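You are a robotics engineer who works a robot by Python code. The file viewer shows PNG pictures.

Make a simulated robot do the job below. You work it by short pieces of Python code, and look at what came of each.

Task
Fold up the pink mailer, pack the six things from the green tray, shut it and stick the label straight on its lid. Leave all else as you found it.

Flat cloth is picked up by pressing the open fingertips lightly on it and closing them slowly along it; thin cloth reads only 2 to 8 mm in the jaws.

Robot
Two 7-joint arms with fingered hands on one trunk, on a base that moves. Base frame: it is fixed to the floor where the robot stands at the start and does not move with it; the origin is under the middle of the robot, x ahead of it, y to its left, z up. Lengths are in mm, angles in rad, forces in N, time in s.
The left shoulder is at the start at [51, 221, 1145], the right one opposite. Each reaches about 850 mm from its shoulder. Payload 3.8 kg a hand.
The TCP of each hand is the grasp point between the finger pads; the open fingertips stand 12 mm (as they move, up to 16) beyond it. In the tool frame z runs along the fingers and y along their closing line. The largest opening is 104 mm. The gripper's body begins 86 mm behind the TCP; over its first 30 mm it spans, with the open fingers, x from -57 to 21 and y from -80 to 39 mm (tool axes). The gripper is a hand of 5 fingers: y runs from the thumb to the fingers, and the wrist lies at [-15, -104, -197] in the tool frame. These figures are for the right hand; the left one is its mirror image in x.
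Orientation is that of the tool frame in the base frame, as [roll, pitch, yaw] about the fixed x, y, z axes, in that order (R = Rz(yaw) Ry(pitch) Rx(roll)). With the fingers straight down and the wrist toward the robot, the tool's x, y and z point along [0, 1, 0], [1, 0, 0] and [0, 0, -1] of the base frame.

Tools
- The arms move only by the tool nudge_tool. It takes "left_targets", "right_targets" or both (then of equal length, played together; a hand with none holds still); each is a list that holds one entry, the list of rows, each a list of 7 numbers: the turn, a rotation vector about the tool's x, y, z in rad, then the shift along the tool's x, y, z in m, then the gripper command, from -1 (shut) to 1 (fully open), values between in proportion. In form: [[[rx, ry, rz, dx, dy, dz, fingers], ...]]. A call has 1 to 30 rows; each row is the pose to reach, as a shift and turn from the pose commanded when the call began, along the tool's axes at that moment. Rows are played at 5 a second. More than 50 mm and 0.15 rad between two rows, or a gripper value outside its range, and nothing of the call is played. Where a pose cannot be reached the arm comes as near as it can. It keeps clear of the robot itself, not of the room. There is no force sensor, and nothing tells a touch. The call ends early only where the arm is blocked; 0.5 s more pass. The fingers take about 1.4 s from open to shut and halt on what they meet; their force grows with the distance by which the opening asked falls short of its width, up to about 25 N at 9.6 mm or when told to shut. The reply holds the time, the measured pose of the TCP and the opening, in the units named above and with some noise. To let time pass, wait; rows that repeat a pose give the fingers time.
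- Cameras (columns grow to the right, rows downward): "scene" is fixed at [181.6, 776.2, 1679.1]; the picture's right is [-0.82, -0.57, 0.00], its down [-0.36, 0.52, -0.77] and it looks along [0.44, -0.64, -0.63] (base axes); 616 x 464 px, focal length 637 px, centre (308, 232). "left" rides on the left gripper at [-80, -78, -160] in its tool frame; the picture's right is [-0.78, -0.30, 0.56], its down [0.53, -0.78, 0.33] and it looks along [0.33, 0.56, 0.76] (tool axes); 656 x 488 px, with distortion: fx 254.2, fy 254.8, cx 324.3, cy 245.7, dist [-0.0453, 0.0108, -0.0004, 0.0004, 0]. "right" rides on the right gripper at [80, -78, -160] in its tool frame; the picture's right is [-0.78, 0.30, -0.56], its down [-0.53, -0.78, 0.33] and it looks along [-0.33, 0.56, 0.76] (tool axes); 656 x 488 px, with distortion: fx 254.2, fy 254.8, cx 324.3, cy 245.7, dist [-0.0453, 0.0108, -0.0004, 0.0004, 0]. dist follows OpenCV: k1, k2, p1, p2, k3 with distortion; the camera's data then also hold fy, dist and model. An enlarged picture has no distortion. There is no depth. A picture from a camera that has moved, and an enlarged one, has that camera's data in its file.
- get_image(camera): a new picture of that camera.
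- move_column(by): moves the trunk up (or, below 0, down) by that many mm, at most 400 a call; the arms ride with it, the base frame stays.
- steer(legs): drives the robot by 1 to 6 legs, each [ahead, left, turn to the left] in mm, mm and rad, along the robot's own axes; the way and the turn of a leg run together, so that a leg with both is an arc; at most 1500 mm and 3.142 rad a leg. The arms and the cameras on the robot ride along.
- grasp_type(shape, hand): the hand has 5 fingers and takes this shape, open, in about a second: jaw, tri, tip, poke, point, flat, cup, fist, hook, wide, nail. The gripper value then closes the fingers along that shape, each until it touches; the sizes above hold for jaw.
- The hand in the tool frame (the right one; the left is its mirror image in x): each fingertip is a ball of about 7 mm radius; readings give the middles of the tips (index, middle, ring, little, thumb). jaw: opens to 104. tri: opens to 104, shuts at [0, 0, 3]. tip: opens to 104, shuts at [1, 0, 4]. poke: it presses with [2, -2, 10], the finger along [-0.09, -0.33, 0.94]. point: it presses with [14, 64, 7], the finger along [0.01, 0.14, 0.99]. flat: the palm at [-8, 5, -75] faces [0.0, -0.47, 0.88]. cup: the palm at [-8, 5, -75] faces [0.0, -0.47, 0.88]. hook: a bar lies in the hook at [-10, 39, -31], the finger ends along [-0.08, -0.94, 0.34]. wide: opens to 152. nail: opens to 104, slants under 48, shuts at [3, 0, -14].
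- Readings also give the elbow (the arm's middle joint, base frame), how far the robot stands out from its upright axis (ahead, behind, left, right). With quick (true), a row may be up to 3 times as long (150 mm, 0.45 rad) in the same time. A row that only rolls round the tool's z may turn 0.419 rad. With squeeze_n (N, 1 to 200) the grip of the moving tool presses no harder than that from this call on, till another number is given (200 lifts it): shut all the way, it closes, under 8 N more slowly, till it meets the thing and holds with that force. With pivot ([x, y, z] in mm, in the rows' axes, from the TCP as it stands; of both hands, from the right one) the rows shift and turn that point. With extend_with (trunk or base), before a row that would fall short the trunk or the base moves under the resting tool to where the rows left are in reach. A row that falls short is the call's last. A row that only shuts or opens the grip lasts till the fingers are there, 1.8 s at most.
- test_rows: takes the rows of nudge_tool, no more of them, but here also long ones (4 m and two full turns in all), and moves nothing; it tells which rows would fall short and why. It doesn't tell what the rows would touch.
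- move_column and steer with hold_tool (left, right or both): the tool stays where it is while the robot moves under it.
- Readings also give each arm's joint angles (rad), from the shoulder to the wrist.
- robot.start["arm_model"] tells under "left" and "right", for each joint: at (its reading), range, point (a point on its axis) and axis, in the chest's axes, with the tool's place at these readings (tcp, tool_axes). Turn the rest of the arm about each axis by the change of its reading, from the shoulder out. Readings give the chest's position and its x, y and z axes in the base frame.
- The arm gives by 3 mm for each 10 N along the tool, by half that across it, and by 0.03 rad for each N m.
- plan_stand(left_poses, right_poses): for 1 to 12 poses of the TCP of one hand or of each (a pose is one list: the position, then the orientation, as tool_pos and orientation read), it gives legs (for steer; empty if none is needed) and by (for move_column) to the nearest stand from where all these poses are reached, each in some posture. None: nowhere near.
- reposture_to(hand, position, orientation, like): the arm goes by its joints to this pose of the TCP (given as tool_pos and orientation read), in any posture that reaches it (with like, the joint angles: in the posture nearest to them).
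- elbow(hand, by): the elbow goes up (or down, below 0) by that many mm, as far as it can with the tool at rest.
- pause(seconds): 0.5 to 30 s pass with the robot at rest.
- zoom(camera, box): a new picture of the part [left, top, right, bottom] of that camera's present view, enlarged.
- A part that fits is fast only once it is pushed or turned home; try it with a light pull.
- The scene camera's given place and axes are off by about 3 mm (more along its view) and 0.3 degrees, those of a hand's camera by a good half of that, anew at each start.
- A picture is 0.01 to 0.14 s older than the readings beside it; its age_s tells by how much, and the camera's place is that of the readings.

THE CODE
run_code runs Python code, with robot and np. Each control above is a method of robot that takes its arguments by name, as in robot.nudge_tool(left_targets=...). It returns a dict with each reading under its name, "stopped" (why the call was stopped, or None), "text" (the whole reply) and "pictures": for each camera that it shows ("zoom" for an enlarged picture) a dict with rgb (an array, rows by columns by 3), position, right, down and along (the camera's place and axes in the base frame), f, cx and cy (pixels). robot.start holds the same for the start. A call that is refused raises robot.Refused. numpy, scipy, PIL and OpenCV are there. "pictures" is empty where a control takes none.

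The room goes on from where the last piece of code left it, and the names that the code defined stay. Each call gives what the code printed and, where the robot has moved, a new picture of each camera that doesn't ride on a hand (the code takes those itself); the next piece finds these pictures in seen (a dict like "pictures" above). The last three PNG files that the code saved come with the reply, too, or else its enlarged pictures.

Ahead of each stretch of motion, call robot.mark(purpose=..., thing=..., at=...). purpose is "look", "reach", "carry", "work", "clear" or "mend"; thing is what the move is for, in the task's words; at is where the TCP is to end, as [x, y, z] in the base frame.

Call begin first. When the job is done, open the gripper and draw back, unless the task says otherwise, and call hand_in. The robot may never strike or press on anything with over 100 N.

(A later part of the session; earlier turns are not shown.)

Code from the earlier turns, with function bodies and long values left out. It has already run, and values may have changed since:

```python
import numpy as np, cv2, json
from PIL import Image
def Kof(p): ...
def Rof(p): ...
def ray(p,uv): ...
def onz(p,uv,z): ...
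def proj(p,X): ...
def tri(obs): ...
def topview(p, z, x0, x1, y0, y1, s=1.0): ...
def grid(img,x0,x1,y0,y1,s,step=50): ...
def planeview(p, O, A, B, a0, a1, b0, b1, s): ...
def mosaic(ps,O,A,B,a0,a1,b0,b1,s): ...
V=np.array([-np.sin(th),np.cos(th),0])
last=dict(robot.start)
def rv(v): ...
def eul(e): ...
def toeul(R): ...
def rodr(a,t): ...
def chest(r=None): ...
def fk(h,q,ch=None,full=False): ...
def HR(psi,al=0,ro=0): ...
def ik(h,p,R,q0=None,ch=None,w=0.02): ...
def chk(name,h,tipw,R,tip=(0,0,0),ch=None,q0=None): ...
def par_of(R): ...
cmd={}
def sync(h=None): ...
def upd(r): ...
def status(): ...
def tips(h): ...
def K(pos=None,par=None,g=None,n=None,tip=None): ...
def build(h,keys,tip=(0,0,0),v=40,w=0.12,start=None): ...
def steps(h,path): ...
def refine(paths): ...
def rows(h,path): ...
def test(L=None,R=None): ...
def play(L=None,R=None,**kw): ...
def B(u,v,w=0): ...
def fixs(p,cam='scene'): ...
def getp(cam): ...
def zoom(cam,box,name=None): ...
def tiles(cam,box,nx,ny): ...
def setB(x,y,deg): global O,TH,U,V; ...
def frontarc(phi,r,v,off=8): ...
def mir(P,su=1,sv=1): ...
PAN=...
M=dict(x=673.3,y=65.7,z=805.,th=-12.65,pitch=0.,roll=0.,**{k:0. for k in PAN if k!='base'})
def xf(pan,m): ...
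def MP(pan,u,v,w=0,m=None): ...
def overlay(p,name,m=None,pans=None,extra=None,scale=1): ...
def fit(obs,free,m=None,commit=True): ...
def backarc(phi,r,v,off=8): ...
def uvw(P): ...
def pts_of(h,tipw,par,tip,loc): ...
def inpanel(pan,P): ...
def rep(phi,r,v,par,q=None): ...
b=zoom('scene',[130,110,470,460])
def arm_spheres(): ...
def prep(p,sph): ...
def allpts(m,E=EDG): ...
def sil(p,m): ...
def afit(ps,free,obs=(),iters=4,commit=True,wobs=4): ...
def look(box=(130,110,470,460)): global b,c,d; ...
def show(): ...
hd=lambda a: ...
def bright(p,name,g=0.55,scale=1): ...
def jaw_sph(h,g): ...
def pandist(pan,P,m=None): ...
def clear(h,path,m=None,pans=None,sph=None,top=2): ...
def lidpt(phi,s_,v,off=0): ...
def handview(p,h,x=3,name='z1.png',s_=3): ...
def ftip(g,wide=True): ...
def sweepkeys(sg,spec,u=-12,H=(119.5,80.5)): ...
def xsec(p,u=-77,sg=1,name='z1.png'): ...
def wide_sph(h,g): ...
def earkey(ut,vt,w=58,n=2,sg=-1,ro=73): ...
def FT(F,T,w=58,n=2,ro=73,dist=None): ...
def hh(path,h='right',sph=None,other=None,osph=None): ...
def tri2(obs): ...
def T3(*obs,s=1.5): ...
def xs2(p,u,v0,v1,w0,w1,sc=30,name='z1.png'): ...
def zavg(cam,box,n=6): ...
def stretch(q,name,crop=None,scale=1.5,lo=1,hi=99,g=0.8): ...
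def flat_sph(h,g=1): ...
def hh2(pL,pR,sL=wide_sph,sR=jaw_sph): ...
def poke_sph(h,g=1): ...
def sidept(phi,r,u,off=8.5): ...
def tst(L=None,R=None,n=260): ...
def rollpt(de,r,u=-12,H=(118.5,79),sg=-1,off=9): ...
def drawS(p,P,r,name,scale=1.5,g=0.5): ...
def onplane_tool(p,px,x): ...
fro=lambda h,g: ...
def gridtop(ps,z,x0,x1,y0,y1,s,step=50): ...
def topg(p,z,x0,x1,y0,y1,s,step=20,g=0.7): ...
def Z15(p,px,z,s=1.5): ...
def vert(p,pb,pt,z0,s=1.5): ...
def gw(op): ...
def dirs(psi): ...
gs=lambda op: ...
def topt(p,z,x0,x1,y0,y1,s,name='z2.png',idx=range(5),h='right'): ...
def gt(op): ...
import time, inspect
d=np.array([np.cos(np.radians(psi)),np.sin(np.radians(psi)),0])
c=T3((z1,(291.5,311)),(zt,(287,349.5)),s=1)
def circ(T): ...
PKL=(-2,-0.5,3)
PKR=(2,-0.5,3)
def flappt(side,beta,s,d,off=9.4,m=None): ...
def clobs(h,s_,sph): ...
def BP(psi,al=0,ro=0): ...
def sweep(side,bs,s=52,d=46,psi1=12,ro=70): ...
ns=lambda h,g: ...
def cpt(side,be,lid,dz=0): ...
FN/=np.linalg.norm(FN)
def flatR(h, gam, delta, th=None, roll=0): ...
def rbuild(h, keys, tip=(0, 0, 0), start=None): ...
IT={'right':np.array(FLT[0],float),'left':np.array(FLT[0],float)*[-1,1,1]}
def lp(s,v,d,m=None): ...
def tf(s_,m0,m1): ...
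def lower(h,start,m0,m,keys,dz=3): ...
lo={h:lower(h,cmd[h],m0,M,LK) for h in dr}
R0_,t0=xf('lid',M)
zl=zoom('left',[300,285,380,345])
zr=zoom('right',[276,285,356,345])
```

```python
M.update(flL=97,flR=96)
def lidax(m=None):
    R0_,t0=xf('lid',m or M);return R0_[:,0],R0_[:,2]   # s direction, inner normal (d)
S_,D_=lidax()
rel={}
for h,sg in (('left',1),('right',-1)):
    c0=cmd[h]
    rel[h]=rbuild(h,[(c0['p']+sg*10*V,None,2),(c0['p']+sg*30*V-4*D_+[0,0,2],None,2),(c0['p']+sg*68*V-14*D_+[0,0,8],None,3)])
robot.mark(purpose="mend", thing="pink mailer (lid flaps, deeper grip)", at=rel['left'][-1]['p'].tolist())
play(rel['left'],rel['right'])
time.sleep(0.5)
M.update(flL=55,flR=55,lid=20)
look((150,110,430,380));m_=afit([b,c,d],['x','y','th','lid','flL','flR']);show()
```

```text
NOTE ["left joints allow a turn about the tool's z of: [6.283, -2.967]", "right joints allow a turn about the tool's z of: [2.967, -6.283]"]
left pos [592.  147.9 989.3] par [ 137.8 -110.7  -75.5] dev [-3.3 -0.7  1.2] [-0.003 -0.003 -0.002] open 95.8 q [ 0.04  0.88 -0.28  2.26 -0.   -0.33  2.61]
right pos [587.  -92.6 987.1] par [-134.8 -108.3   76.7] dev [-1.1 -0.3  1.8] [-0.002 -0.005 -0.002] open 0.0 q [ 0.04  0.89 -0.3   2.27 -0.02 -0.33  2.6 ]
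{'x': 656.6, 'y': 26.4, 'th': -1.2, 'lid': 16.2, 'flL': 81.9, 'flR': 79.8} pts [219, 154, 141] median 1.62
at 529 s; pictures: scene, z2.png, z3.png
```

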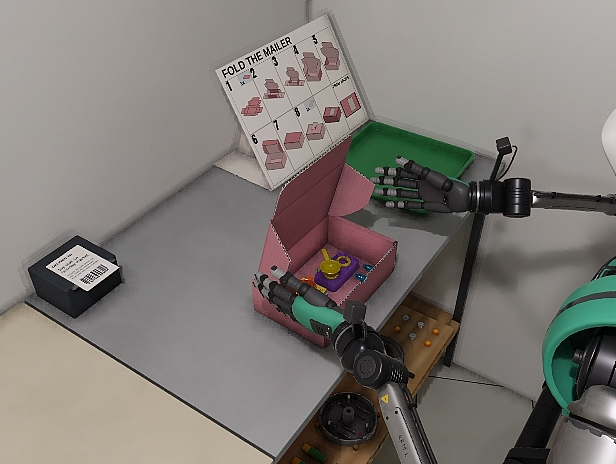

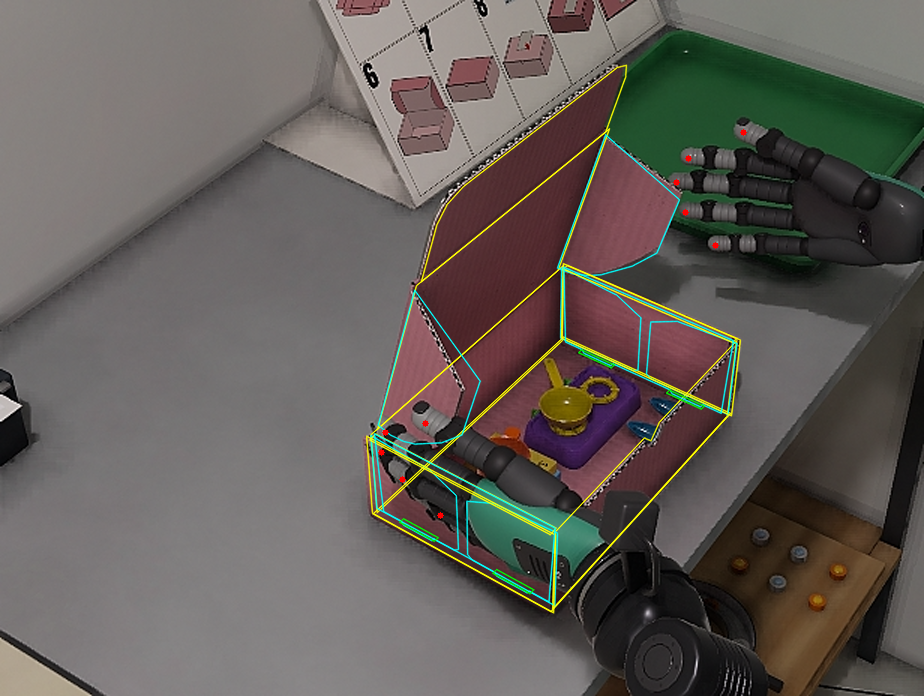

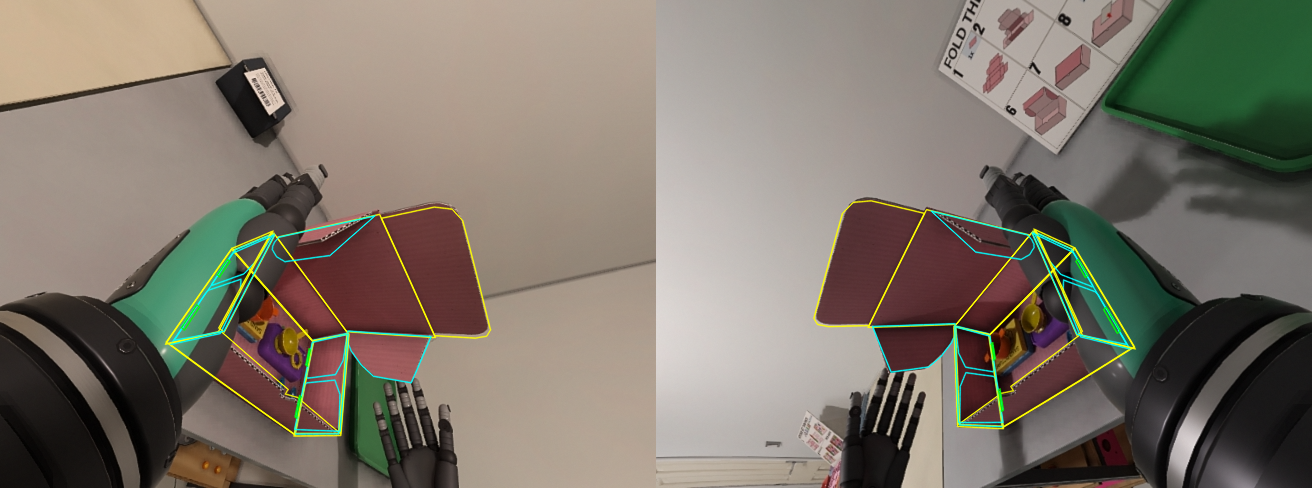

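```python
M.update(flL=68,flR=70)
for h in ('left','right'): print(h,last[h+'_fingertips'])
offs={'left':np.array([2.8,0,-1]),'right':np.array([1.3,0.8,-1.6])}
def gpose(h,lid,roll,over,ds=0,dv=0,dd=0,gam=50,delta=4,m=None):
    # index tip at (s=100,d=-20) of the lid frame, then rolled about the side crease; over = overdrive along palm normal
    sg=1 if h=='left' else -1;m=dict(m or M,lid=lid)
    fold=lid+m['back']-90
    R=flatR(h,gam-fold,delta,th=m['th'])
    P=lp(100+ds,sg*(113.7+7.5+3+dv),-20+dd,m)
    S_,D_=lidax(m);C=lp(100,sg*113.7,-2.4,m)
    T=rv(S_*np.radians(roll)*(1 if h=='right' else -1)*RS)
    R=T@R;P=C+T@(P-C)+over*(R@FN)+offs[h]
    return dict(p=P-R@IT[h],R=R,g=1)
RS=1
t_=gpose('left',60,50,0);print('roll check',uvw(t_['p']+t_['R']@np.array([15,-104,-197])).round(),(t_['R']@FN).round(2))
RS=-1
t_=gpose('left',60,50,0);print('roll check',uvw(t_['p']+t_['R']@np.array([15,-104,-197])).round(),(t_['R']@FN).round(2))
```

```text
left [[-11.5, 95.9, -24.0], [10.8, 106.3, -19.9], [32.5, 97.7, -24.5], [54.8, 76.6, -37.8], [-41.4, 57.0, -47.4]]
right [[12.3, 95.9, -24.9], [-10.0, 105.8, -20.6], [-32.9, 98.2, -24.0], [-54.8, 74.5, -35.8], [39.7, 57.7, -47.2]]
roll check [-194.  280.  164.] [-0.34 -0.67 -0.66]
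roll check [-238.   19.   90.] [ 0.44 -0.62  0.66]
at 529 s; pictures: none, as the robot has not moved
```

```python
RS=1
l0=M['lid']
ap={};lo={}
LK=[(20,0,8),(25,0,8),(30,0,8),(35,0,8),(40,0,8),(45,3,8),(49,9,8),(53,16,7),(57,24,7),(61,32,6),(65,40,5),(69,47,4),(73,53,3),(76,58,3),(78,62,3)]
for h,sg in (('left',1),('right',-1)):
    ks=[]
    for dv,dd,ov,n in ((52,-6,0,7),(30,-5,0,2),(14,-2,0,2),(3,0,0,2),(0,0,8,3)):
        s_=gpose(h,l0,0,ov,dv=dv,dd=dd);ks.append((s_['p']+s_['R']@IT[h],s_['R'],n))
    ap[h]=rbuild(h,ks,tip=IT[h])
    lo[h]=[gpose(h,l,ro,ov,ds=-3) for l,ro,ov in LK]
print(tst(ap['left'],ap['right']))
print(tst(ap['left'][6::3]+lo['left'],ap['right'][6::3]+lo['right']))
clear('right',ap['right'][:10],sph=flat_sph,top=2)
clear('right',ap['right'][-1:],m=dict(M,flR=93),sph=flat_sph,top=4)
clear('right',lo['right'][3:],m=[dict(M,lid=k[0],flR=88) for k in LK[3:]],sph=flat_sph,pans=['iR','oR','sR','front','tuck','lid'],top=4)
R0_,t0=xf('lid',M)
S,nm=flat_sph('right');s_=ap['right'][-1];Q=((s_['p']+S[:,:3]@s_['R'].T-t0)@R0_-[157,0,0])
for q,r_,n_ in zip(Q,S[:,3],nm): print(n_,q.round().tolist(),'surf v',round(q[1]+r_))
```

```text
every row is in reach
every row is in reach
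0 [ -47. -118.  188.] [(32, 'flR', 'f3tip'), (54, 'oR', 'f3tip')] low 912 f3tip
1 [ -30. -116.  194.] [(30, 'flR', 'f3tip'), (57, 'lid', 'f0tip')] low 918 f3tip
2 [ -14. -114.  199.] [(31, 'flR', 'f3tip'), (56, 'lid', 'f0tip')] low 924 f3tip
3 [  -2. -112.  203.] [(34, 'flR', 'f3tip'), (56, 'lid', 'f0tip')] low 928 f3tip
4 [   7. -111.  205.] [(36, 'flR', 'f2kn'), (55, 'lid', 'thmid')] low 932 f3tip
5 [  13. -110.  207.] [(35, 'flR', 'f2kn'), (52, 'lid', 'thmid')] low 934 f3tip
6 [  15. -109.  208.] [(34, 'flR', 'f3kn'), (51, 'lid', 'thmid')] low 935 f3tip
7 [  15. -100.  208.] [(26, 'flR', 'f3kn'), (43, 'lid', 'thmid')] low 935 f3tip
8 [ 14. -87. 207.] [(14, 'flR', 'f3prox'), (31, 'lid', 'thmid')] low 935 f3tip
9 [ 13. -78. 207.] [(6, 'flR', 'f3mid'), (23, 'lid', 'thmid')] low 935 f3tip
0 [ 10. -49. 206.] [(-3, 'flR', 'f3tip'), (0, 'lid', 'f0dist'), (4, 'tuck', 'thmid'), (50, 'iR', 'f3tip')] low 933 f3tip
0 [-26. -49. 173.] [(0, 'lid', 'f0dist'), (4, 'tuck', 'thmid'), (24, 'iR', 'f3tip'), (24, 'sR', 'f3tip')] low 907 f3tip
1 [-35. -49. 164.] [(-1, 'lid', 'f0dist'), (4, 'tuck', 'thmid'), (17, 'iR', 'f3tip'), (17, 'sR', 'f3tip')] low 900 f3tip
2 [-44. -51. 151.] [(-1, 'lid', 'f0dist'), (5, 'tuck', 'thmid'), (10, 'iR', 'f3tip'), (10, 'sR', 'f3tip')] low 893 f3tip
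3 [-53. -55. 137.] [(-1, 'lid', 'f0dist'), (5, 'oR', 'f3tip'), (5, 'sR', 'f3tip'), (6, 'iR', 'f3tip')] low 887 f3tip
4 [-61. -62. 123.] [(0, 'lid', 'f0dist'), (2, 'oR', 'f3tip'), (2, 'sR', 'f3tip'), (7, 'iR', 'f3tip')] low 883 f3tip
5 [-68. -69. 107.] [(0, 'lid', 'f0dist'), (5, 'oR', 'f3tip'), (5, 'sR', 'f3tip'), (7, 'tuck', 'thmid')] low 873 wrist
6 [-72. -79.  92.] [(1, 'lid', 'f0dist'), (8, 'tuck', 'thtip'), (10, 'oR', 'f3tip'), (10, 'sR', 'f3tip')] low 867 wrist
7 [-75. -88.  79.] [(2, 'lid', 'f0dist'), (8, 'tuck', 'thtip'), (16, 'oR', 'f3tip'), (16, 'sR', 'f3tip')] low 864 wrist
8 [-75. -97.  66.] [(3, 'lid', 'f0dist'), (8, 'tuck', 'thtip'), (17, 'oR', 'f2tip'), (17, 'sR', 'f2tip')] low 862 wrist
9 [ -74. -105.   55.] [(4, 'lid', 'f0dist'), (8, 'tuck', 'thtip'), (15, 'oR', 'f2tip'), (15, 'sR', 'f2tip')] low 859 wrist
10 [ -73. -111.   46.] [(4, 'lid', 'f0dist'), (7, 'tuck', 'thtip'), (14, 'oR', 'f2tip'), (14, 'sR', 'f2tip')] low 858 wrist
11 [ -72. -116.   41.] [(4, 'lid', 'f0dist'), (7, 'tuck', 'thtip'), (13, 'oR', 'f2tip'), (13, 'sR', 'f2tip')] low 858 body
f0kn [162.0, -122.0, 39.0] surf v -110
f0prox [146.0, -123.0, 24.0] surf v -113
f0mid [130.0, -124.0, 9.0] surf v -114
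f0dist [114.0, -121.0, -6.0] surf v -112
f0tip [98.0, -115.0, -21.0] surf v -108
f1kn [150.0, -122.0, 53.0] surf v -110
f1prox [131.0, -125.0, 37.0] surf v -115
f1mid [112.0, -126.0, 21.0] surf v -116
f1dist [94.0, -125.0, 4.0] surf v -116
f1tip [75.0, -121.0, -12.0] surf v -113
f2kn [140.0, -121.0, 67.0] surf v -109
f2prox [122.0, -124.0, 53.0] surf v -114
f2mid [104.0, -126.0, 39.0] surf v -116
f2dist [86.0, -125.0, 26.0] surf v -116
f2tip [68.0, -121.0, 12.0] surf v -114
f3kn [134.0, -120.0, 82.0] surf v -108
f3prox [119.0, -122.0, 73.0] surf v -112
f3mid [104.0, -123.0, 63.0] surf v -113
f3dist [89.0, -121.0, 54.0] surf v -112
f3tip [74.0, -116.0, 44.0] surf v -108
thbase [209.0, -101.0, 80.0] surf v -83
thprox [189.0, -107.0, 47.0] surf v -92
thmid [168.0, -113.0, 14.0] surf v -102
thtip [151.0, -118.0, -15.0] surf v -110
palm1 [185.0, -124.0, 73.0] surf v -97
palm2 [167.0, -124.0, 94.0] surf v -99
body [218.0, -133.0, 114.0] surf v -95
wrist [281.0, -161.0, 166.0] surf v -111
cam [310.0, -143.0, 67.0] surf v -115
at 529 s; pictures: scene
```

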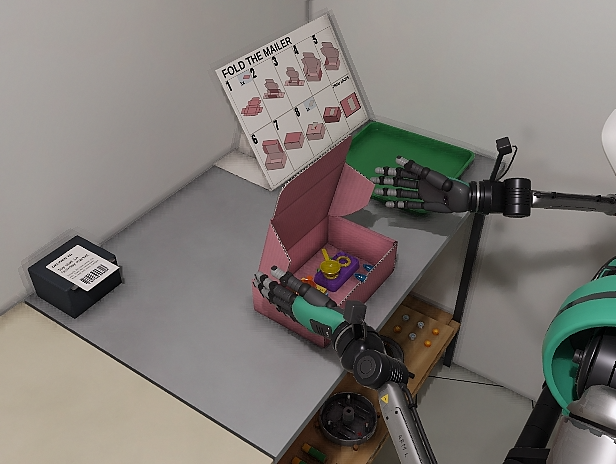

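```python
GP=dict(delta=-3)
LK=[(20,0,15),(25,0,15),(30,0,15),(35,0,15),(40,2,15),(44,6,15),(48,12,15),(52,19,14),(56,27,13),(60,34,12),(64,41,11),(68,48,10),(72,54,9),(75,59,9),(78,63,9)]
for h,sg in (('left',1),('right',-1)):
    ks=[]
    for dv,dd,ov,n in ((48,-6,0,7),(24,-4,0,2),(8,-1,0,2),(0,0,5,2),(0,0,15,3)):
        s_=gpose(h,l0,0,ov,dv=dv,dd=dd,ds=5,**GP);ks.append((s_['p']+s_['R']@IT[h],s_['R'],n))
    ap[h]=rbuild(h,ks,tip=IT[h])
    lo[h]=[gpose(h,l,ro,ov,ds=3,**GP) for l,ro,ov in LK]
print(tst(ap['left'],ap['right']))
clear('right',lo['right'][3:],m=[dict(M,lid=k[0],flR=88) for k in LK[3:]],sph=flat_sph,pans=['iR','oR','sR','front'],top=1)
s_=ap['right'][-1];Q=((s_['p']+S[:,:3]@s_['R'].T-t0)@R0_-[157,0,0])
print([(n_,q.round().tolist()[::2],round(q[1]+r_)) for q,r_,n_ in zip(Q,S[:,3],nm)][:26])
```

```text
every row is in reach
0 [-38. -51. 181.] [(29, 'iR', 'f3tip')] low 912 f3tip
1 [-49. -52. 169.] [(22, 'iR', 'f3tip')] low 905 f3tip
2 [-58. -55. 157.] [(15, 'iR', 'f3tip')] low 899 f3tip
3 [-67. -61. 142.] [(10, 'iR', 'f3tip')] low 893 f3tip
4 [-75. -68. 127.] [(6, 'oR', 'f3tip')] low 888 f3tip
5 [-81. -78. 112.] [(7, 'oR', 'f3tip')] low 884 f3tip
6 [-85. -86.  98.] [(11, 'oR', 'f3tip')] low 881 f3tip
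7 [-87. -95.  84.] [(15, 'oR', 'f3tip')] low 879 f3tip
8 [ -88. -104.   72.] [(15, 'oR', 'f2tip')] low 878 f3tip
9 [ -87. -112.   60.] [(13, 'oR', 'f2tip')] low 876 f3tip
10 [ -86. -118.   52.] [(11, 'oR', 'f2tip')] low 876 palm2
11 [ -84. -123.   44.] [(8, 'oR', 'f2tip')] low 873 palm2
[('f0kn', [167.0, 39.0], -113), ('f0prox', [151.0, 24.0], -114), ('f0mid', [135.0, 9.0], -112), ('f0dist', [119.0, -6.0], -108), ('f0tip', [104.0, -20.0], -101), ('f1kn', [155.0, 53.0], -113), ('f1prox', [136.0, 37.0], -115), ('f1mid', [117.0, 20.0], -114), ('f1dist', [99.0, 4.0], -111), ('f1tip', [80.0, -11.0], -105), ('f2kn', [145.0, 67.0], -113), ('f2prox', [127.0, 53.0], -115), ('f2mid', [109.0, 39.0], -114), ('f2dist', [91.0, 26.0], -112), ('f2tip', [73.0, 12.0], -107), ('f3kn', [139.0, 82.0], -113), ('f3prox', [124.0, 73.0], -114), ('f3mid', [109.0, 63.0], -113), ('f3dist', [94.0, 54.0], -110), ('f3tip', [80.0, 45.0], -104), ('thbase', [216.0, 81.0], -95), ('thprox', [195.0, 48.0], -99), ('thmid', [174.0, 14.0], -105), ('thtip', [157.0, -15.0], -109), ('palm1', [189.0, 72.0], -106), ('palm2', [171.0, 94.0], -108)]
at 529 s; pictures: scene
```

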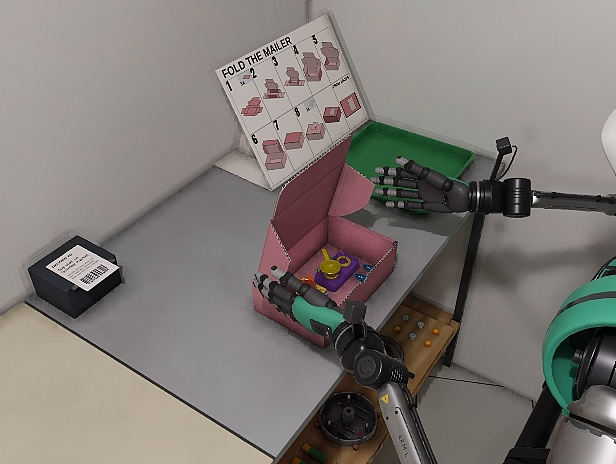

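```python
GP=dict(delta=2)
LK=[(20,0,14.5),(24,0,14.5),(28,0,14.5),(32,0,14.5),(36,3,14.5),(40,9,14),(44,16,13.5),(48,23,13),(52,30,12.5),(56,37,12),(60,44,11.5),(64,50,11),(68,55,11),(72,60,10.5),(76,63,10.5)]
for h,sg in (('left',1),('right',-1)):
    ks=[]
    for dv,dd,ov,n in ((46,-6,0,7),(22,-4,0,2),(6,-1,0,2),(0,0,6,2),(0,0,14.5,3)):
        s_=gpose(h,l0,0,ov,dv=dv,dd=dd,ds=4,**GP);ks.append((s_['p']+s_['R']@IT[h],s_['R'],n))
    ap[h]=rbuild(h,ks,tip=IT[h])
    lo[h]=[gpose(h,l,ro,ov,ds=2,**GP) for l,ro,ov in LK]
print(tst(ap['left'],ap['right']))
robot.mark(purpose="mend", thing="pink mailer (lid flaps, deeper grip)", at=ap['left'][-1]['p'].tolist())
play(ap['left'],ap['right'])
M.update(flL=93,flR=93)
look((150,110,430,380));m_=afit([b,c,d],['x','y','th','lid']);show()
R0_,t0=xf('lid',M)
for h in lo: print(((tips(h)-t0)@R0_-[157,0,0]).round().tolist(),last[h+'_fingertips'])
zl=zoom('left',[260,280,500,468]);zr=zoom('right',[156,280,396,468])
Image.fromarray(np.hstack([zl['rgb'],zr['rgb']])).save('z1.png')
```

```text
every row is in reach
NOTE ["left joints allow a turn about the tool's z of: [6.283, -1.571]", "right joints allow a turn about the tool's z of: [1.571, -6.283]"]
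left pos [ 664.2   76.3 1016.6] par [ 88.6 -59.3 -56. ] dev [-2.   4.3  0.1] [ 0.007 -0.005  0.008] open 95.8 q [ 0.95  0.79 -0.8   2.06  0.67 -1.03  2.37]
right pos [ 661.7  -20.7 1017. ] par [-90.4 -59.2  55.9] dev [-1.  -2.   1.1] [-0.007 -0.003  0.003] open 0.0 q [ 0.89  0.72 -0.74  2.08  0.59 -1.11  2.38]
{'x': 658.3, 'y': 23.9, 'th': -0.3, 'lid': 15.9} pts [123, 87, 80] median 1.7
[[103.0, 121.0, -21.0], [80.0, 123.0, -11.0], [74.0, 125.0, 12.0], [78.0, 122.0, 45.0], [157.0, 122.0, -14.0]] [[-11.5, 95.9, -24.0], [10.8, 106.3, -19.9], [32.5, 98.0, -26.6], [54.6, 75.5, -36.0], [-41.4, 57.0, -47.4]]
[[105.0, -115.0, -18.0], [83.0, -116.0, -8.0], [74.0, -117.0, 15.0], [79.0, -115.0, 48.0], [157.0, -115.0, -10.0]] [[12.3, 95.9, -24.9], [-10.0, 105.8, -20.6], [-33.1, 99.5, -25.1], [-54.8, 76.2, -37.0], [39.7, 57.7, -47.2]]
at 533 s; pictures: scene, z2.png, z3.png, z1.png
```

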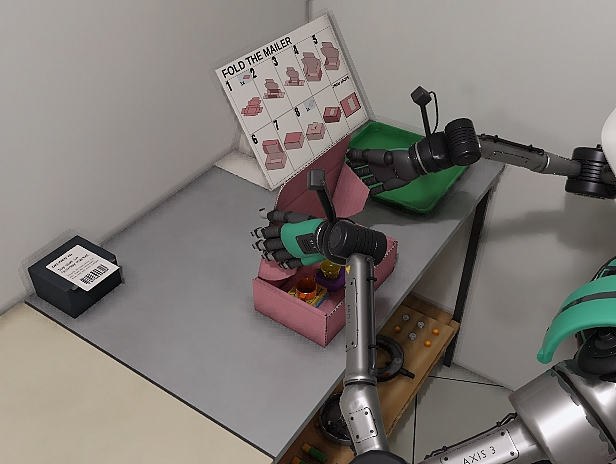

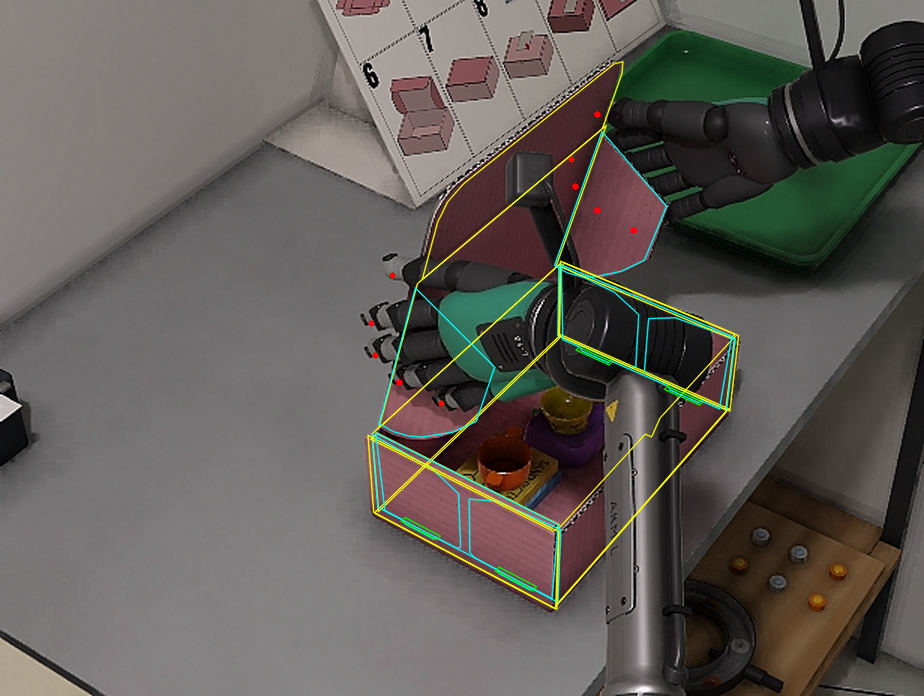

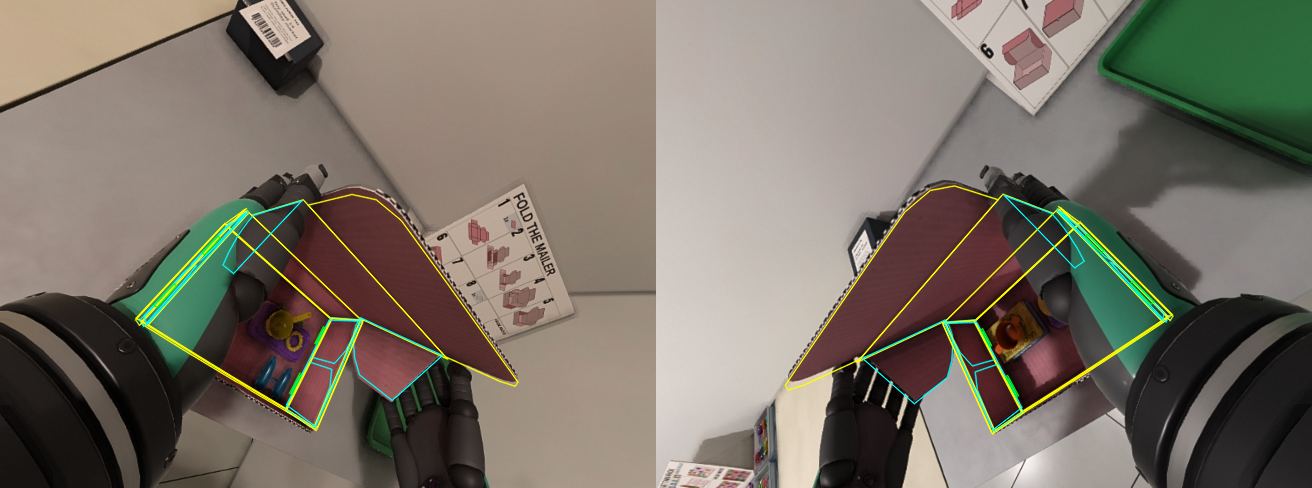

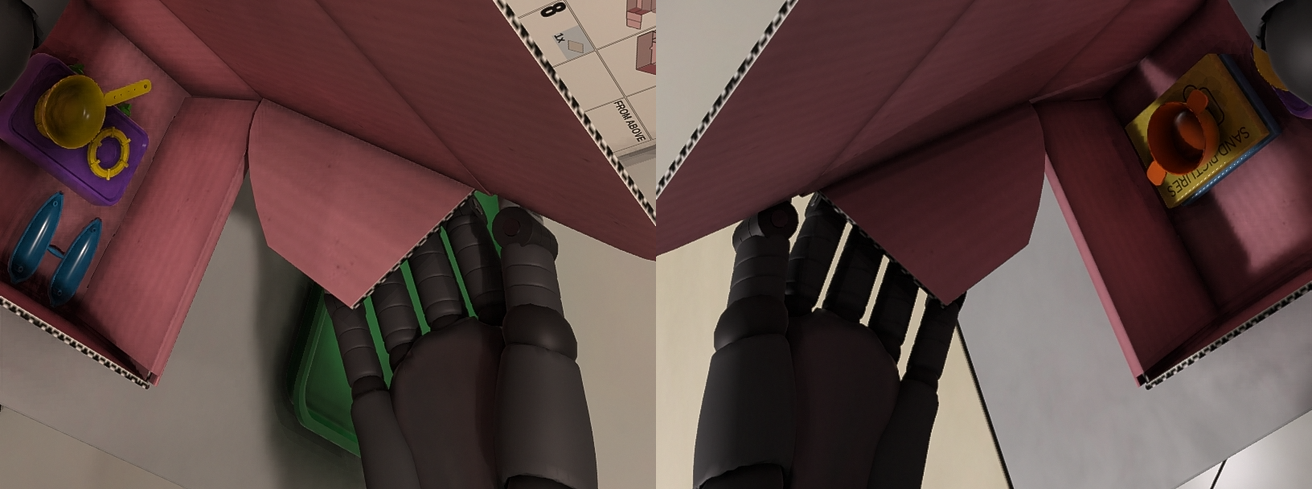

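```python
M.update(x=657.2,y=26.6,th=-1.0);setB(M['x'],M['y'],M['th'])
robot.mark(purpose="work", thing="pink mailer (lid down, flaps in)", at=lo['left'][-1]['p'].tolist())
play(lo['left'][:9],lo['right'][:9])
M['lid']=50
look((190,150,430,380));m_=afit([b,c,d],['x','y','th','lid']);show()
R0_,t0=xf('lid',M)
for h in lo: print(((tips(h)-t0)@R0_-[157,0,0]).round().tolist())
```

```text
NOTE ["left joints allow a turn about the tool's z of: [6.283, -3.142]", "right joints allow a turn about the tool's z of: [3.142, -6.283]"]
left pos [584.7 102.3 927.5] par [-15.9  25.5 -67. ] dev [-0.7 -0.2  3.1] [-0.005 -0.009 -0.001] open 95.8 q [ 0.57  1.13 -0.88  2.1  -0.04 -0.14  2.29]
right pos [581.3 -46.5 925.9] par [13.4 25.6 66.9] dev [ 0.5 -0.8  2.1] [ 0.003 -0.01  -0.001] open 0.0 q [ 0.51  1.09 -0.83  2.13 -0.08 -0.22  2.29]
{'x': 654.7, 'y': 27.5, 'th': -1.1, 'lid': 48.3} pts [147, 111, 107] median 1.07
[[101.0, 106.0, -18.0], [78.0, 112.0, -12.0], [70.0, 121.0, 9.0], [74.0, 139.0, 38.0], [155.0, 109.0, -10.0]]
[[102.0, -109.0, -17.0], [79.0, -115.0, -10.0], [70.0, -126.0, 9.0], [73.0, -141.0, 40.0], [155.0, -113.0, -7.0]]
at 536 s; pictures: scene, z2.png, z3.png
```

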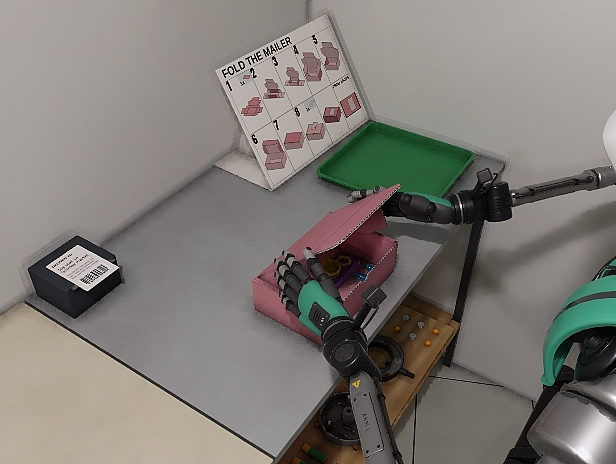

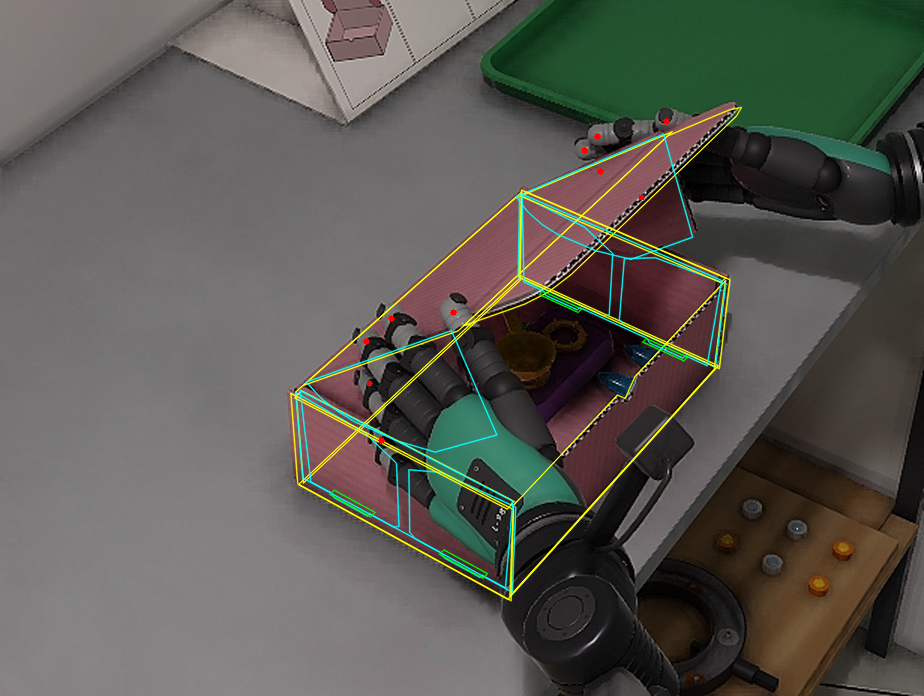

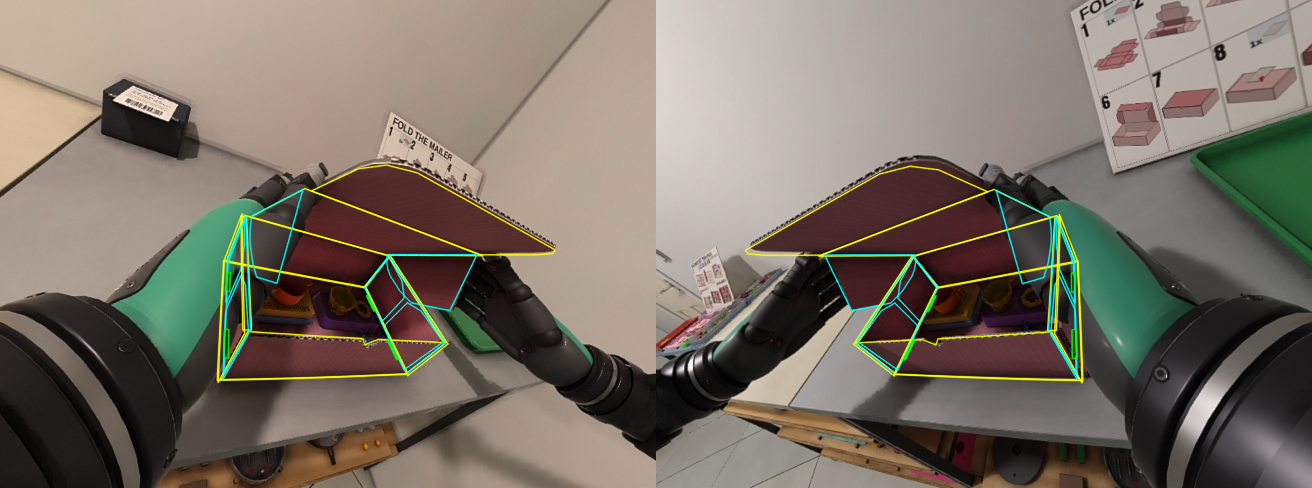

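```python
for h in lo:
    for s_ in lo[h][9:]: s_['p']=s_['p']+[-1.5,0,0]
play(lo['left'][9:],lo['right'][9:])
M['lid']=74;M['flL']=M['flR']=88
look((190,150,430,380));m_=afit([b,c,d],['x','y','th','lid']);show()
R0_,t0=xf('lid',M)
for h in lo: print(((tips(h)-t0)@R0_-[157,0,0]).round().tolist())
```

```text
NOTE ["left joints allow a turn about the tool's z of: [6.283, -2.793]", "right joints allow a turn about the tool's z of: [2.793, -5.411]"]
left pos [576.  145.5 849. ] par [-39.3  36.  -30. ] dev [-2.2  0.7  0.4] [-0.002  0.003 -0.   ] open 95.8 q [ 0.62  1.18 -0.99  1.94 -0.29  0.12  1.86]
right pos [572.1 -89.3 849.9] par [36.9 36.  29.8] dev [ 0.3 -1.5  1.9] [-0.001 -0.     0.   ] open 0.0 q [ 0.58  1.17 -0.96  1.99 -0.32  0.03  1.87]
{'x': 657.9, 'y': 28.0, 'th': -1.5, 'lid': 75.1} pts [133, 48, 64] median 0.88
[[104.0, 98.0, -12.0], [81.0, 108.0, -9.0], [75.0, 128.0, 3.0], [81.0, 158.0, 18.0], [156.0, 105.0, -9.0]]
[[103.0, -102.0, -14.0], [81.0, -111.0, -11.0], [73.0, -132.0, -0.0], [78.0, -161.0, 17.0], [155.0, -109.0, -10.0]]
at 537 s; pictures: scene, z2.png, z3.png
```

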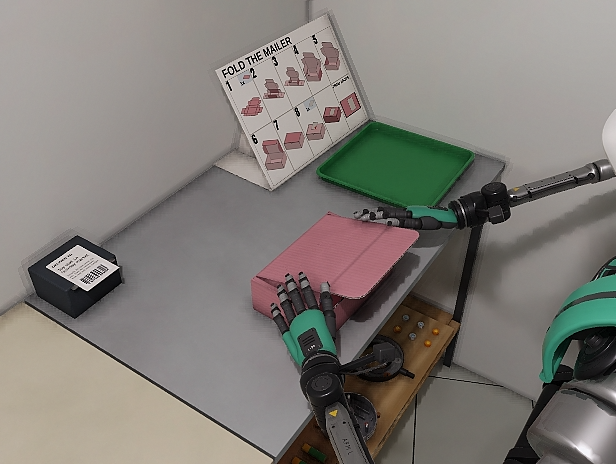

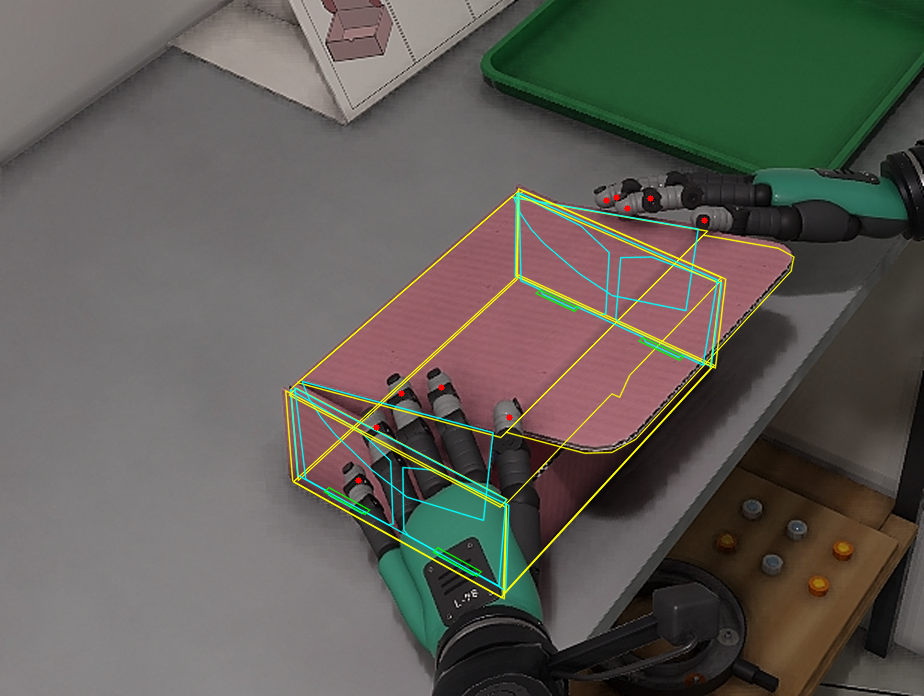

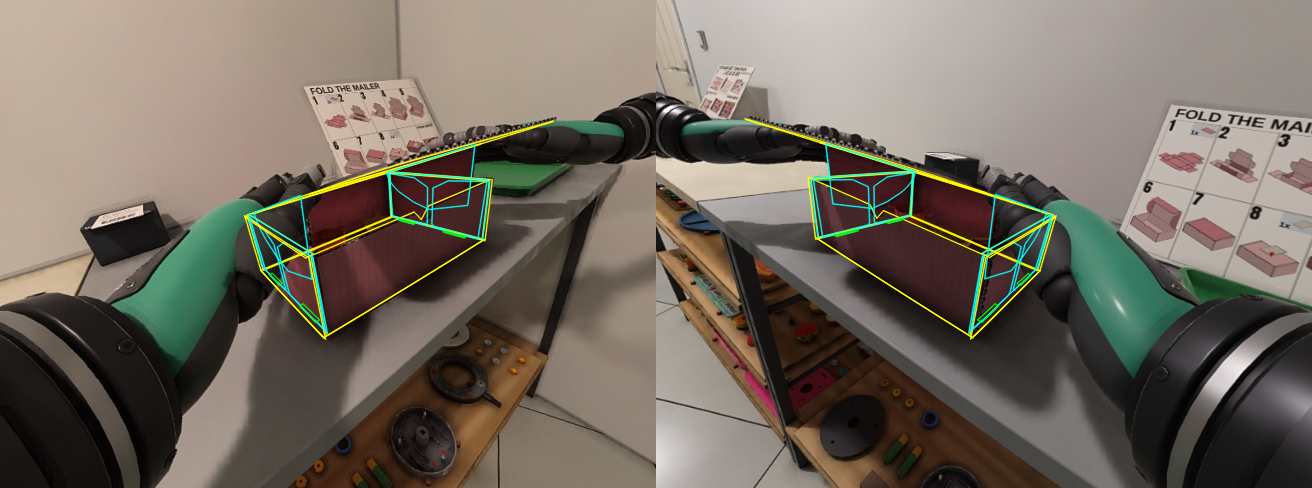

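```python
M.update(x=657.3,y=27.6,th=-1.2,back=89.5);setB(M['x'],M['y'],M['th'])
print(PAN['front'])
def mm(al,ph,m=None): 
    m=m or M;return dict(m,lid=90-al+90-m['back'],tuck=ph)
def tpt(al,ph,d=52,v=88,off=9.6,m=None): return MP('tuck',311+d,v,-off,mm(al,ph,m))
def phiE(al,E=(-80.6,77.5)):
    C=uvw(MP('tuck',311,0,0,mm(al,0)));e=np.array([E[0]-C[0],E[1]-C[2]])
    return np.degrees(np.arctan2(-e[1],-e[0]))+al,np.linalg.norm(e)
for al in (0,1,2,3,5,7,10,13,16,20,24,27,30): 
    ph,ce=phiE(al);print(al,round(ph,1),round(ce),uvw(tpt(al,ph)).round(1))
for al,ph in ((30,107),(27,108),(24,107),(22,104)): print(al,ph,uvw(tpt(al,ph)).round(1),'tip',uvw(MP('tuck',384,0,-2.4,mm(al,ph))).round(1))
RP=BP(80,0,-40);Rr=HR(*RP);q=None
for al,ph in ((40,0),(0,0),(8,74),(30,107),(24,107)):
    q=chk(f'{al},{ph}','right',tpt(al,ph),Rr,PKR,q0=q)
    clear('right',[dict(p=tpt(al,ph)-Rr@np.array(PKR),R=Rr,g=1)],m=mm(al,ph),sph=ns,top=3)
LP=BP(-12,0,-58);Rl=HR(*LP);blk=B(88.3,100,55)
chk('block','left',blk,Rl,PKL);clear('left',[dict(p=blk-Rl@np.array(PKL),R=Rl,g=1)],m=mm(30,100),sph=poke_sph,top=4)
```

```text
('base', (-79, 0), (0, 1), [(-79, -120), (-156.5, -120), (-156.5, -10), (-146, 0), (-156.5, 10), (-156.5, 120), (-79, 120)])
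0 -13.5 6 [-122.9   88.    97.5]
1 11.7 6 [-127.    88.    78.5]
2 33.4 7 [-123.1   88.    62.6]
3 48.5 9 [-116.7   88.    54. ]
5 65.4 14 [-106.9   88.    49.5]
7 74.1 19 [-101.4   88.    51.2]
10 81.5 27 [-96.6  88.   57.2]
13 86.2 35 [-93.6  88.   64.3]
16 89.7 43 [-91.2  88.   71.9]
20 93.4 53 [-88.1  88.   82.3]
24 96.6 64 [-84.8  88.   92.6]
27 98.7 72 [-82.   88.  100.2]
30 100.7 80 [-79.   88.  107.7]
30 107 [-73.8  88.  105.3] tip [-71.5   0.   83.2]
27 108 [-74.2  88.   96.9] tip [-70.3   0.   75. ]
24 107 [-75.9  88.   89.1] tip [-71.3  -0.   67.3]
22 104 [-78.9  88.   84.4] tip [-74.7   0.   62.6]
40,0                   err   0.0  0.00 q [ 1.85  0.42 -1.58  1.94  0.93 -1.03  0.14] elbow [ 409. -289. 1182.] wrist [ 453.   38. 1185.]
0 [-73.  89. 220.] [(1, 'tuck', 'f0dist'), (62, 'lid', 'f0dist'), (69, 'flL', 'f0dist')] low 1026 f0dist
0,0                    err   0.0  0.00 q [ 1.59  0.41 -1.74  2.08  0.48 -1.06  0.38] elbow [ 409. -287. 1105.] wrist [ 399.   39. 1055.]
0 [-127.   89.   89.] [(13, 'tuck', 'f0dist'), (54, 'front', 'f0dist'), (58, 'efL', 'f0dist')] low 896 f0dist
8,74                   err   0.0  0.00 q [ 1.55  0.4  -1.78  1.97  0.43 -0.96  0.37] elbow [ 408. -284. 1091.] wrist [ 424.   38. 1024.]
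0 [-102.   89.   58.] [(16, 'tuck', 'f0dist'), (21, 'lid', 'f2mid'), (25, 'front', 'f0dist')] low 864 f0dist
30,107                 err   0.0  0.00 q [ 1.65  0.4  -1.71  1.93  0.61 -0.94  0.26] elbow [ 411. -286. 1122.] wrist [ 452.   38. 1075.]
0 [-74.  89. 109.] [(11, 'lid', 'f2mid'), (12, 'tuck', 'f2mid'), (17, 'flL', 'f2mid')] low 915 f0dist
24,107                 err   0.0  0.00 q [ 1.62  0.4  -1.73  1.92  0.56 -0.93  0.28] elbow [ 411. -285. 1113.] wrist [ 450.   38. 1058.]
0 [-76.  89.  93.] [(6, 'lid', 'f2mid'), (7, 'tuck', 'f2mid'), (11, 'flL', 'f2mid')] low 899 f0dist
block                  err   0.0  0.00 q [ 1.44  0.57 -1.71  0.82 -0.23  0.74  2.7 ] elbow [ 384.  376. 1069.] wrist [687. 324. 952.]
0 [ 90. 103.  55.] [(0, 'oL', 'thdist'), (0, 'sL', 'thdist'), (1, 'back', 'f0tip'), (4, 'ebL', 'thdist')] low 840 f3mid
at 537 s; pictures: none, as the robot has not moved
```

```python
LP=BP(-16,0,-58);Rl=HR(*LP)
out={}
for h,sg in (('left',1),('right',-1)):
    ks=[]
    for l,ro,ov,dv,n in ((66,62,9,0,2),(56,60,6,4,2),(50,58,0,22,2)):
        s_=gpose(h,l,ro,ov,ds=2,**GP);ks.append((s_['p']+sg*dv*V,s_['R'],n))
    if h=='left':
        ks.append((ks[-1][0]+55*V+[0,0,10],ks[-1][1],2));ks.append((B(70,225,120),Rl,7))
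    else:
        ks.append((ks[-1][0]-50*V+[0,0,25],ks[-1][1],2));ks.append((B(-105,-215,240),HR(*BP(62,10,0)),7))
    out[h]=rbuild(h,ks)
print(tst(out['left'],out['right']))
for h in out: clear(h,out[h][3:],m=mm(42,0),sph=flat_sph)
```

```text
every row is in reach
0 [-79. 119. 104.] [(-7, 'lid', 'f0tip'), (-3, 'flL', 'f1tip')] low 903 f3tip
1 [-75. 126. 116.] [(2, 'flL', 'f0tip'), (2, 'lid', 'f0tip')] low 908 f3tip
2 [-72. 138. 125.] [(14, 'flL', 'f0tip'), (14, 'lid', 'f0tip')] low 914 f3tip
3 [-72. 167. 131.] [(40, 'flL', 'f0tip'), (40, 'lid', 'f0tip')] low 920 f3tip
4 [-72. 193. 135.] [(65, 'flL', 'f0tip'), (65, 'lid', 'f0tip')] low 924 f3tip
5 [-68. 201. 135.] [(73, 'flL', 'f0tip'), (73, 'lid', 'f0tip')] low 923 f3tip
6 [-57. 208. 134.] [(81, 'flL', 'f0tip'), (81, 'lid', 'f0tip')] low 921 f3tip
7 [-41. 213. 134.] [(90, 'flL', 'f0tip'), (90, 'lid', 'f0tip')] low 918 f3tip
8 [-20. 218. 132.] [(100, 'flL', 'f0tip'), (100, 'lid', 'f0tip')] low 914 f3tip
9 [  6. 221. 129.] [(108, 'oL', 'f1tip'), (109, 'sL', 'f1tip')] low 907 f3tip
10 [ 36. 224. 125.] [(113, 'oL', 'f0tip'), (115, 'sL', 'f0tip')] low 899 f3tip
11 [ 70. 225. 120.] [(127, 'oL', 'f0tip'), (129, 'back', 'f0tip')] low 889 f3tip
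0 [ -80. -118.  103.] [(-8, 'lid', 'f0tip'), (-5, 'flR', 'f1tip')] low 903 f3tip
1 [ -76. -125.  114.] [(0, 'flR', 'f0tip'), (0, 'lid', 'f0tip')] low 907 f3tip
2 [ -73. -137.  124.] [(13, 'flR', 'f0tip'), (13, 'lid', 'f0tip')] low 913 f3tip
3 [ -73. -164.  136.] [(39, 'flR', 'f0tip'), (39, 'lid', 'f0tip')] low 925 f3tip
4 [ -73. -187.  149.] [(64, 'flR', 'f0tip'), (64, 'lid', 'f0tip')] low 938 f3tip
5 [ -74. -194.  162.] [(73, 'flR', 'f0tip'), (73, 'lid', 'f0tip')] low 953 f3tip
6 [ -77. -201.  175.] [(78, 'flR', 'f0tip'), (78, 'lid', 'f0tip')] low 971 f3tip
7 [ -81. -206.  187.] [(79, 'flR', 'f0tip'), (79, 'lid', 'f0tip')] low 991 f3tip
8 [ -85. -210.  200.] [(79, 'lid', 'f0tip'), (79, 'tuck', 'f0tip')] low 1014 f3tip
9 [ -91. -213.  214.] [(72, 'tuck', 'f0tip'), (81, 'lid', 'f0tip')] low 1038 f3tip
10 [ -98. -214.  227.] [(62, 'tuck', 'f0tip'), (85, 'lid', 'f1tip')] low 1062 f3tip
11 [-105. -215.  240.] [(52, 'tuck', 'f0tip'), (91, 'lid', 'f1tip')] low 1073 f0tip
at 537 s; pictures: scene
```

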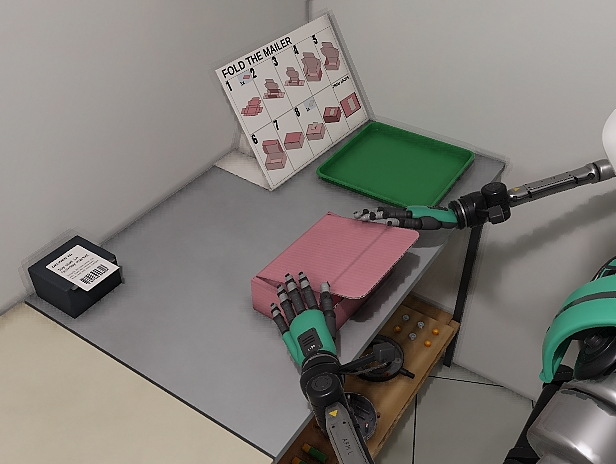

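```python
robot.mark(purpose="clear", thing="pink mailer (lid)", at=out['right'][-1]['p'].tolist())
play(out['left'],out['right'])
robot.mark(purpose="reach", thing="pink mailer (tuck flap; left finger backs the box)", at=tpt(35,0).tolist())
for h in ('left','right'):
    r=robot.grasp_type(shape='poke',hand=h);upd(r);cmd[h]['g']=1
M['lid']=50
look((190,130,430,380));m_=afit([b,c,d],['x','y','th','lid','tuck']);show()
```

```text
NOTE ["left joints allow a turn about the tool's z of: [0.175, -0.349]", "right joints allow a turn about the tool's z of: [0.175, -5.76]"]
left pos [730.9 251.8 925.5] par [-17.9   0.5 -57.9] dev [-1.1  0.7  0.5] [-0.    -0.005 -0.003] open 95.8 q [ 1.64  0.72 -1.96  0.75 -0.04  1.07  2.62]
right pos [ 547.  -185.6 1045.3] par [60.8 10.2 -0.1] dev [-0.8 -0.4  0.3] [ 0.003 -0.003  0.   ] open 0.0 q [ 2.45  1.35 -2.14  2.   -0.96  0.92  2.57]
{'x': 658.6, 'y': 28.8, 'th': -1.5, 'lid': 51.6, 'tuck': 0.6} pts [248, 215, 195] median 1.06
at 544 s; pictures: scene, z2.png, z3.png
```

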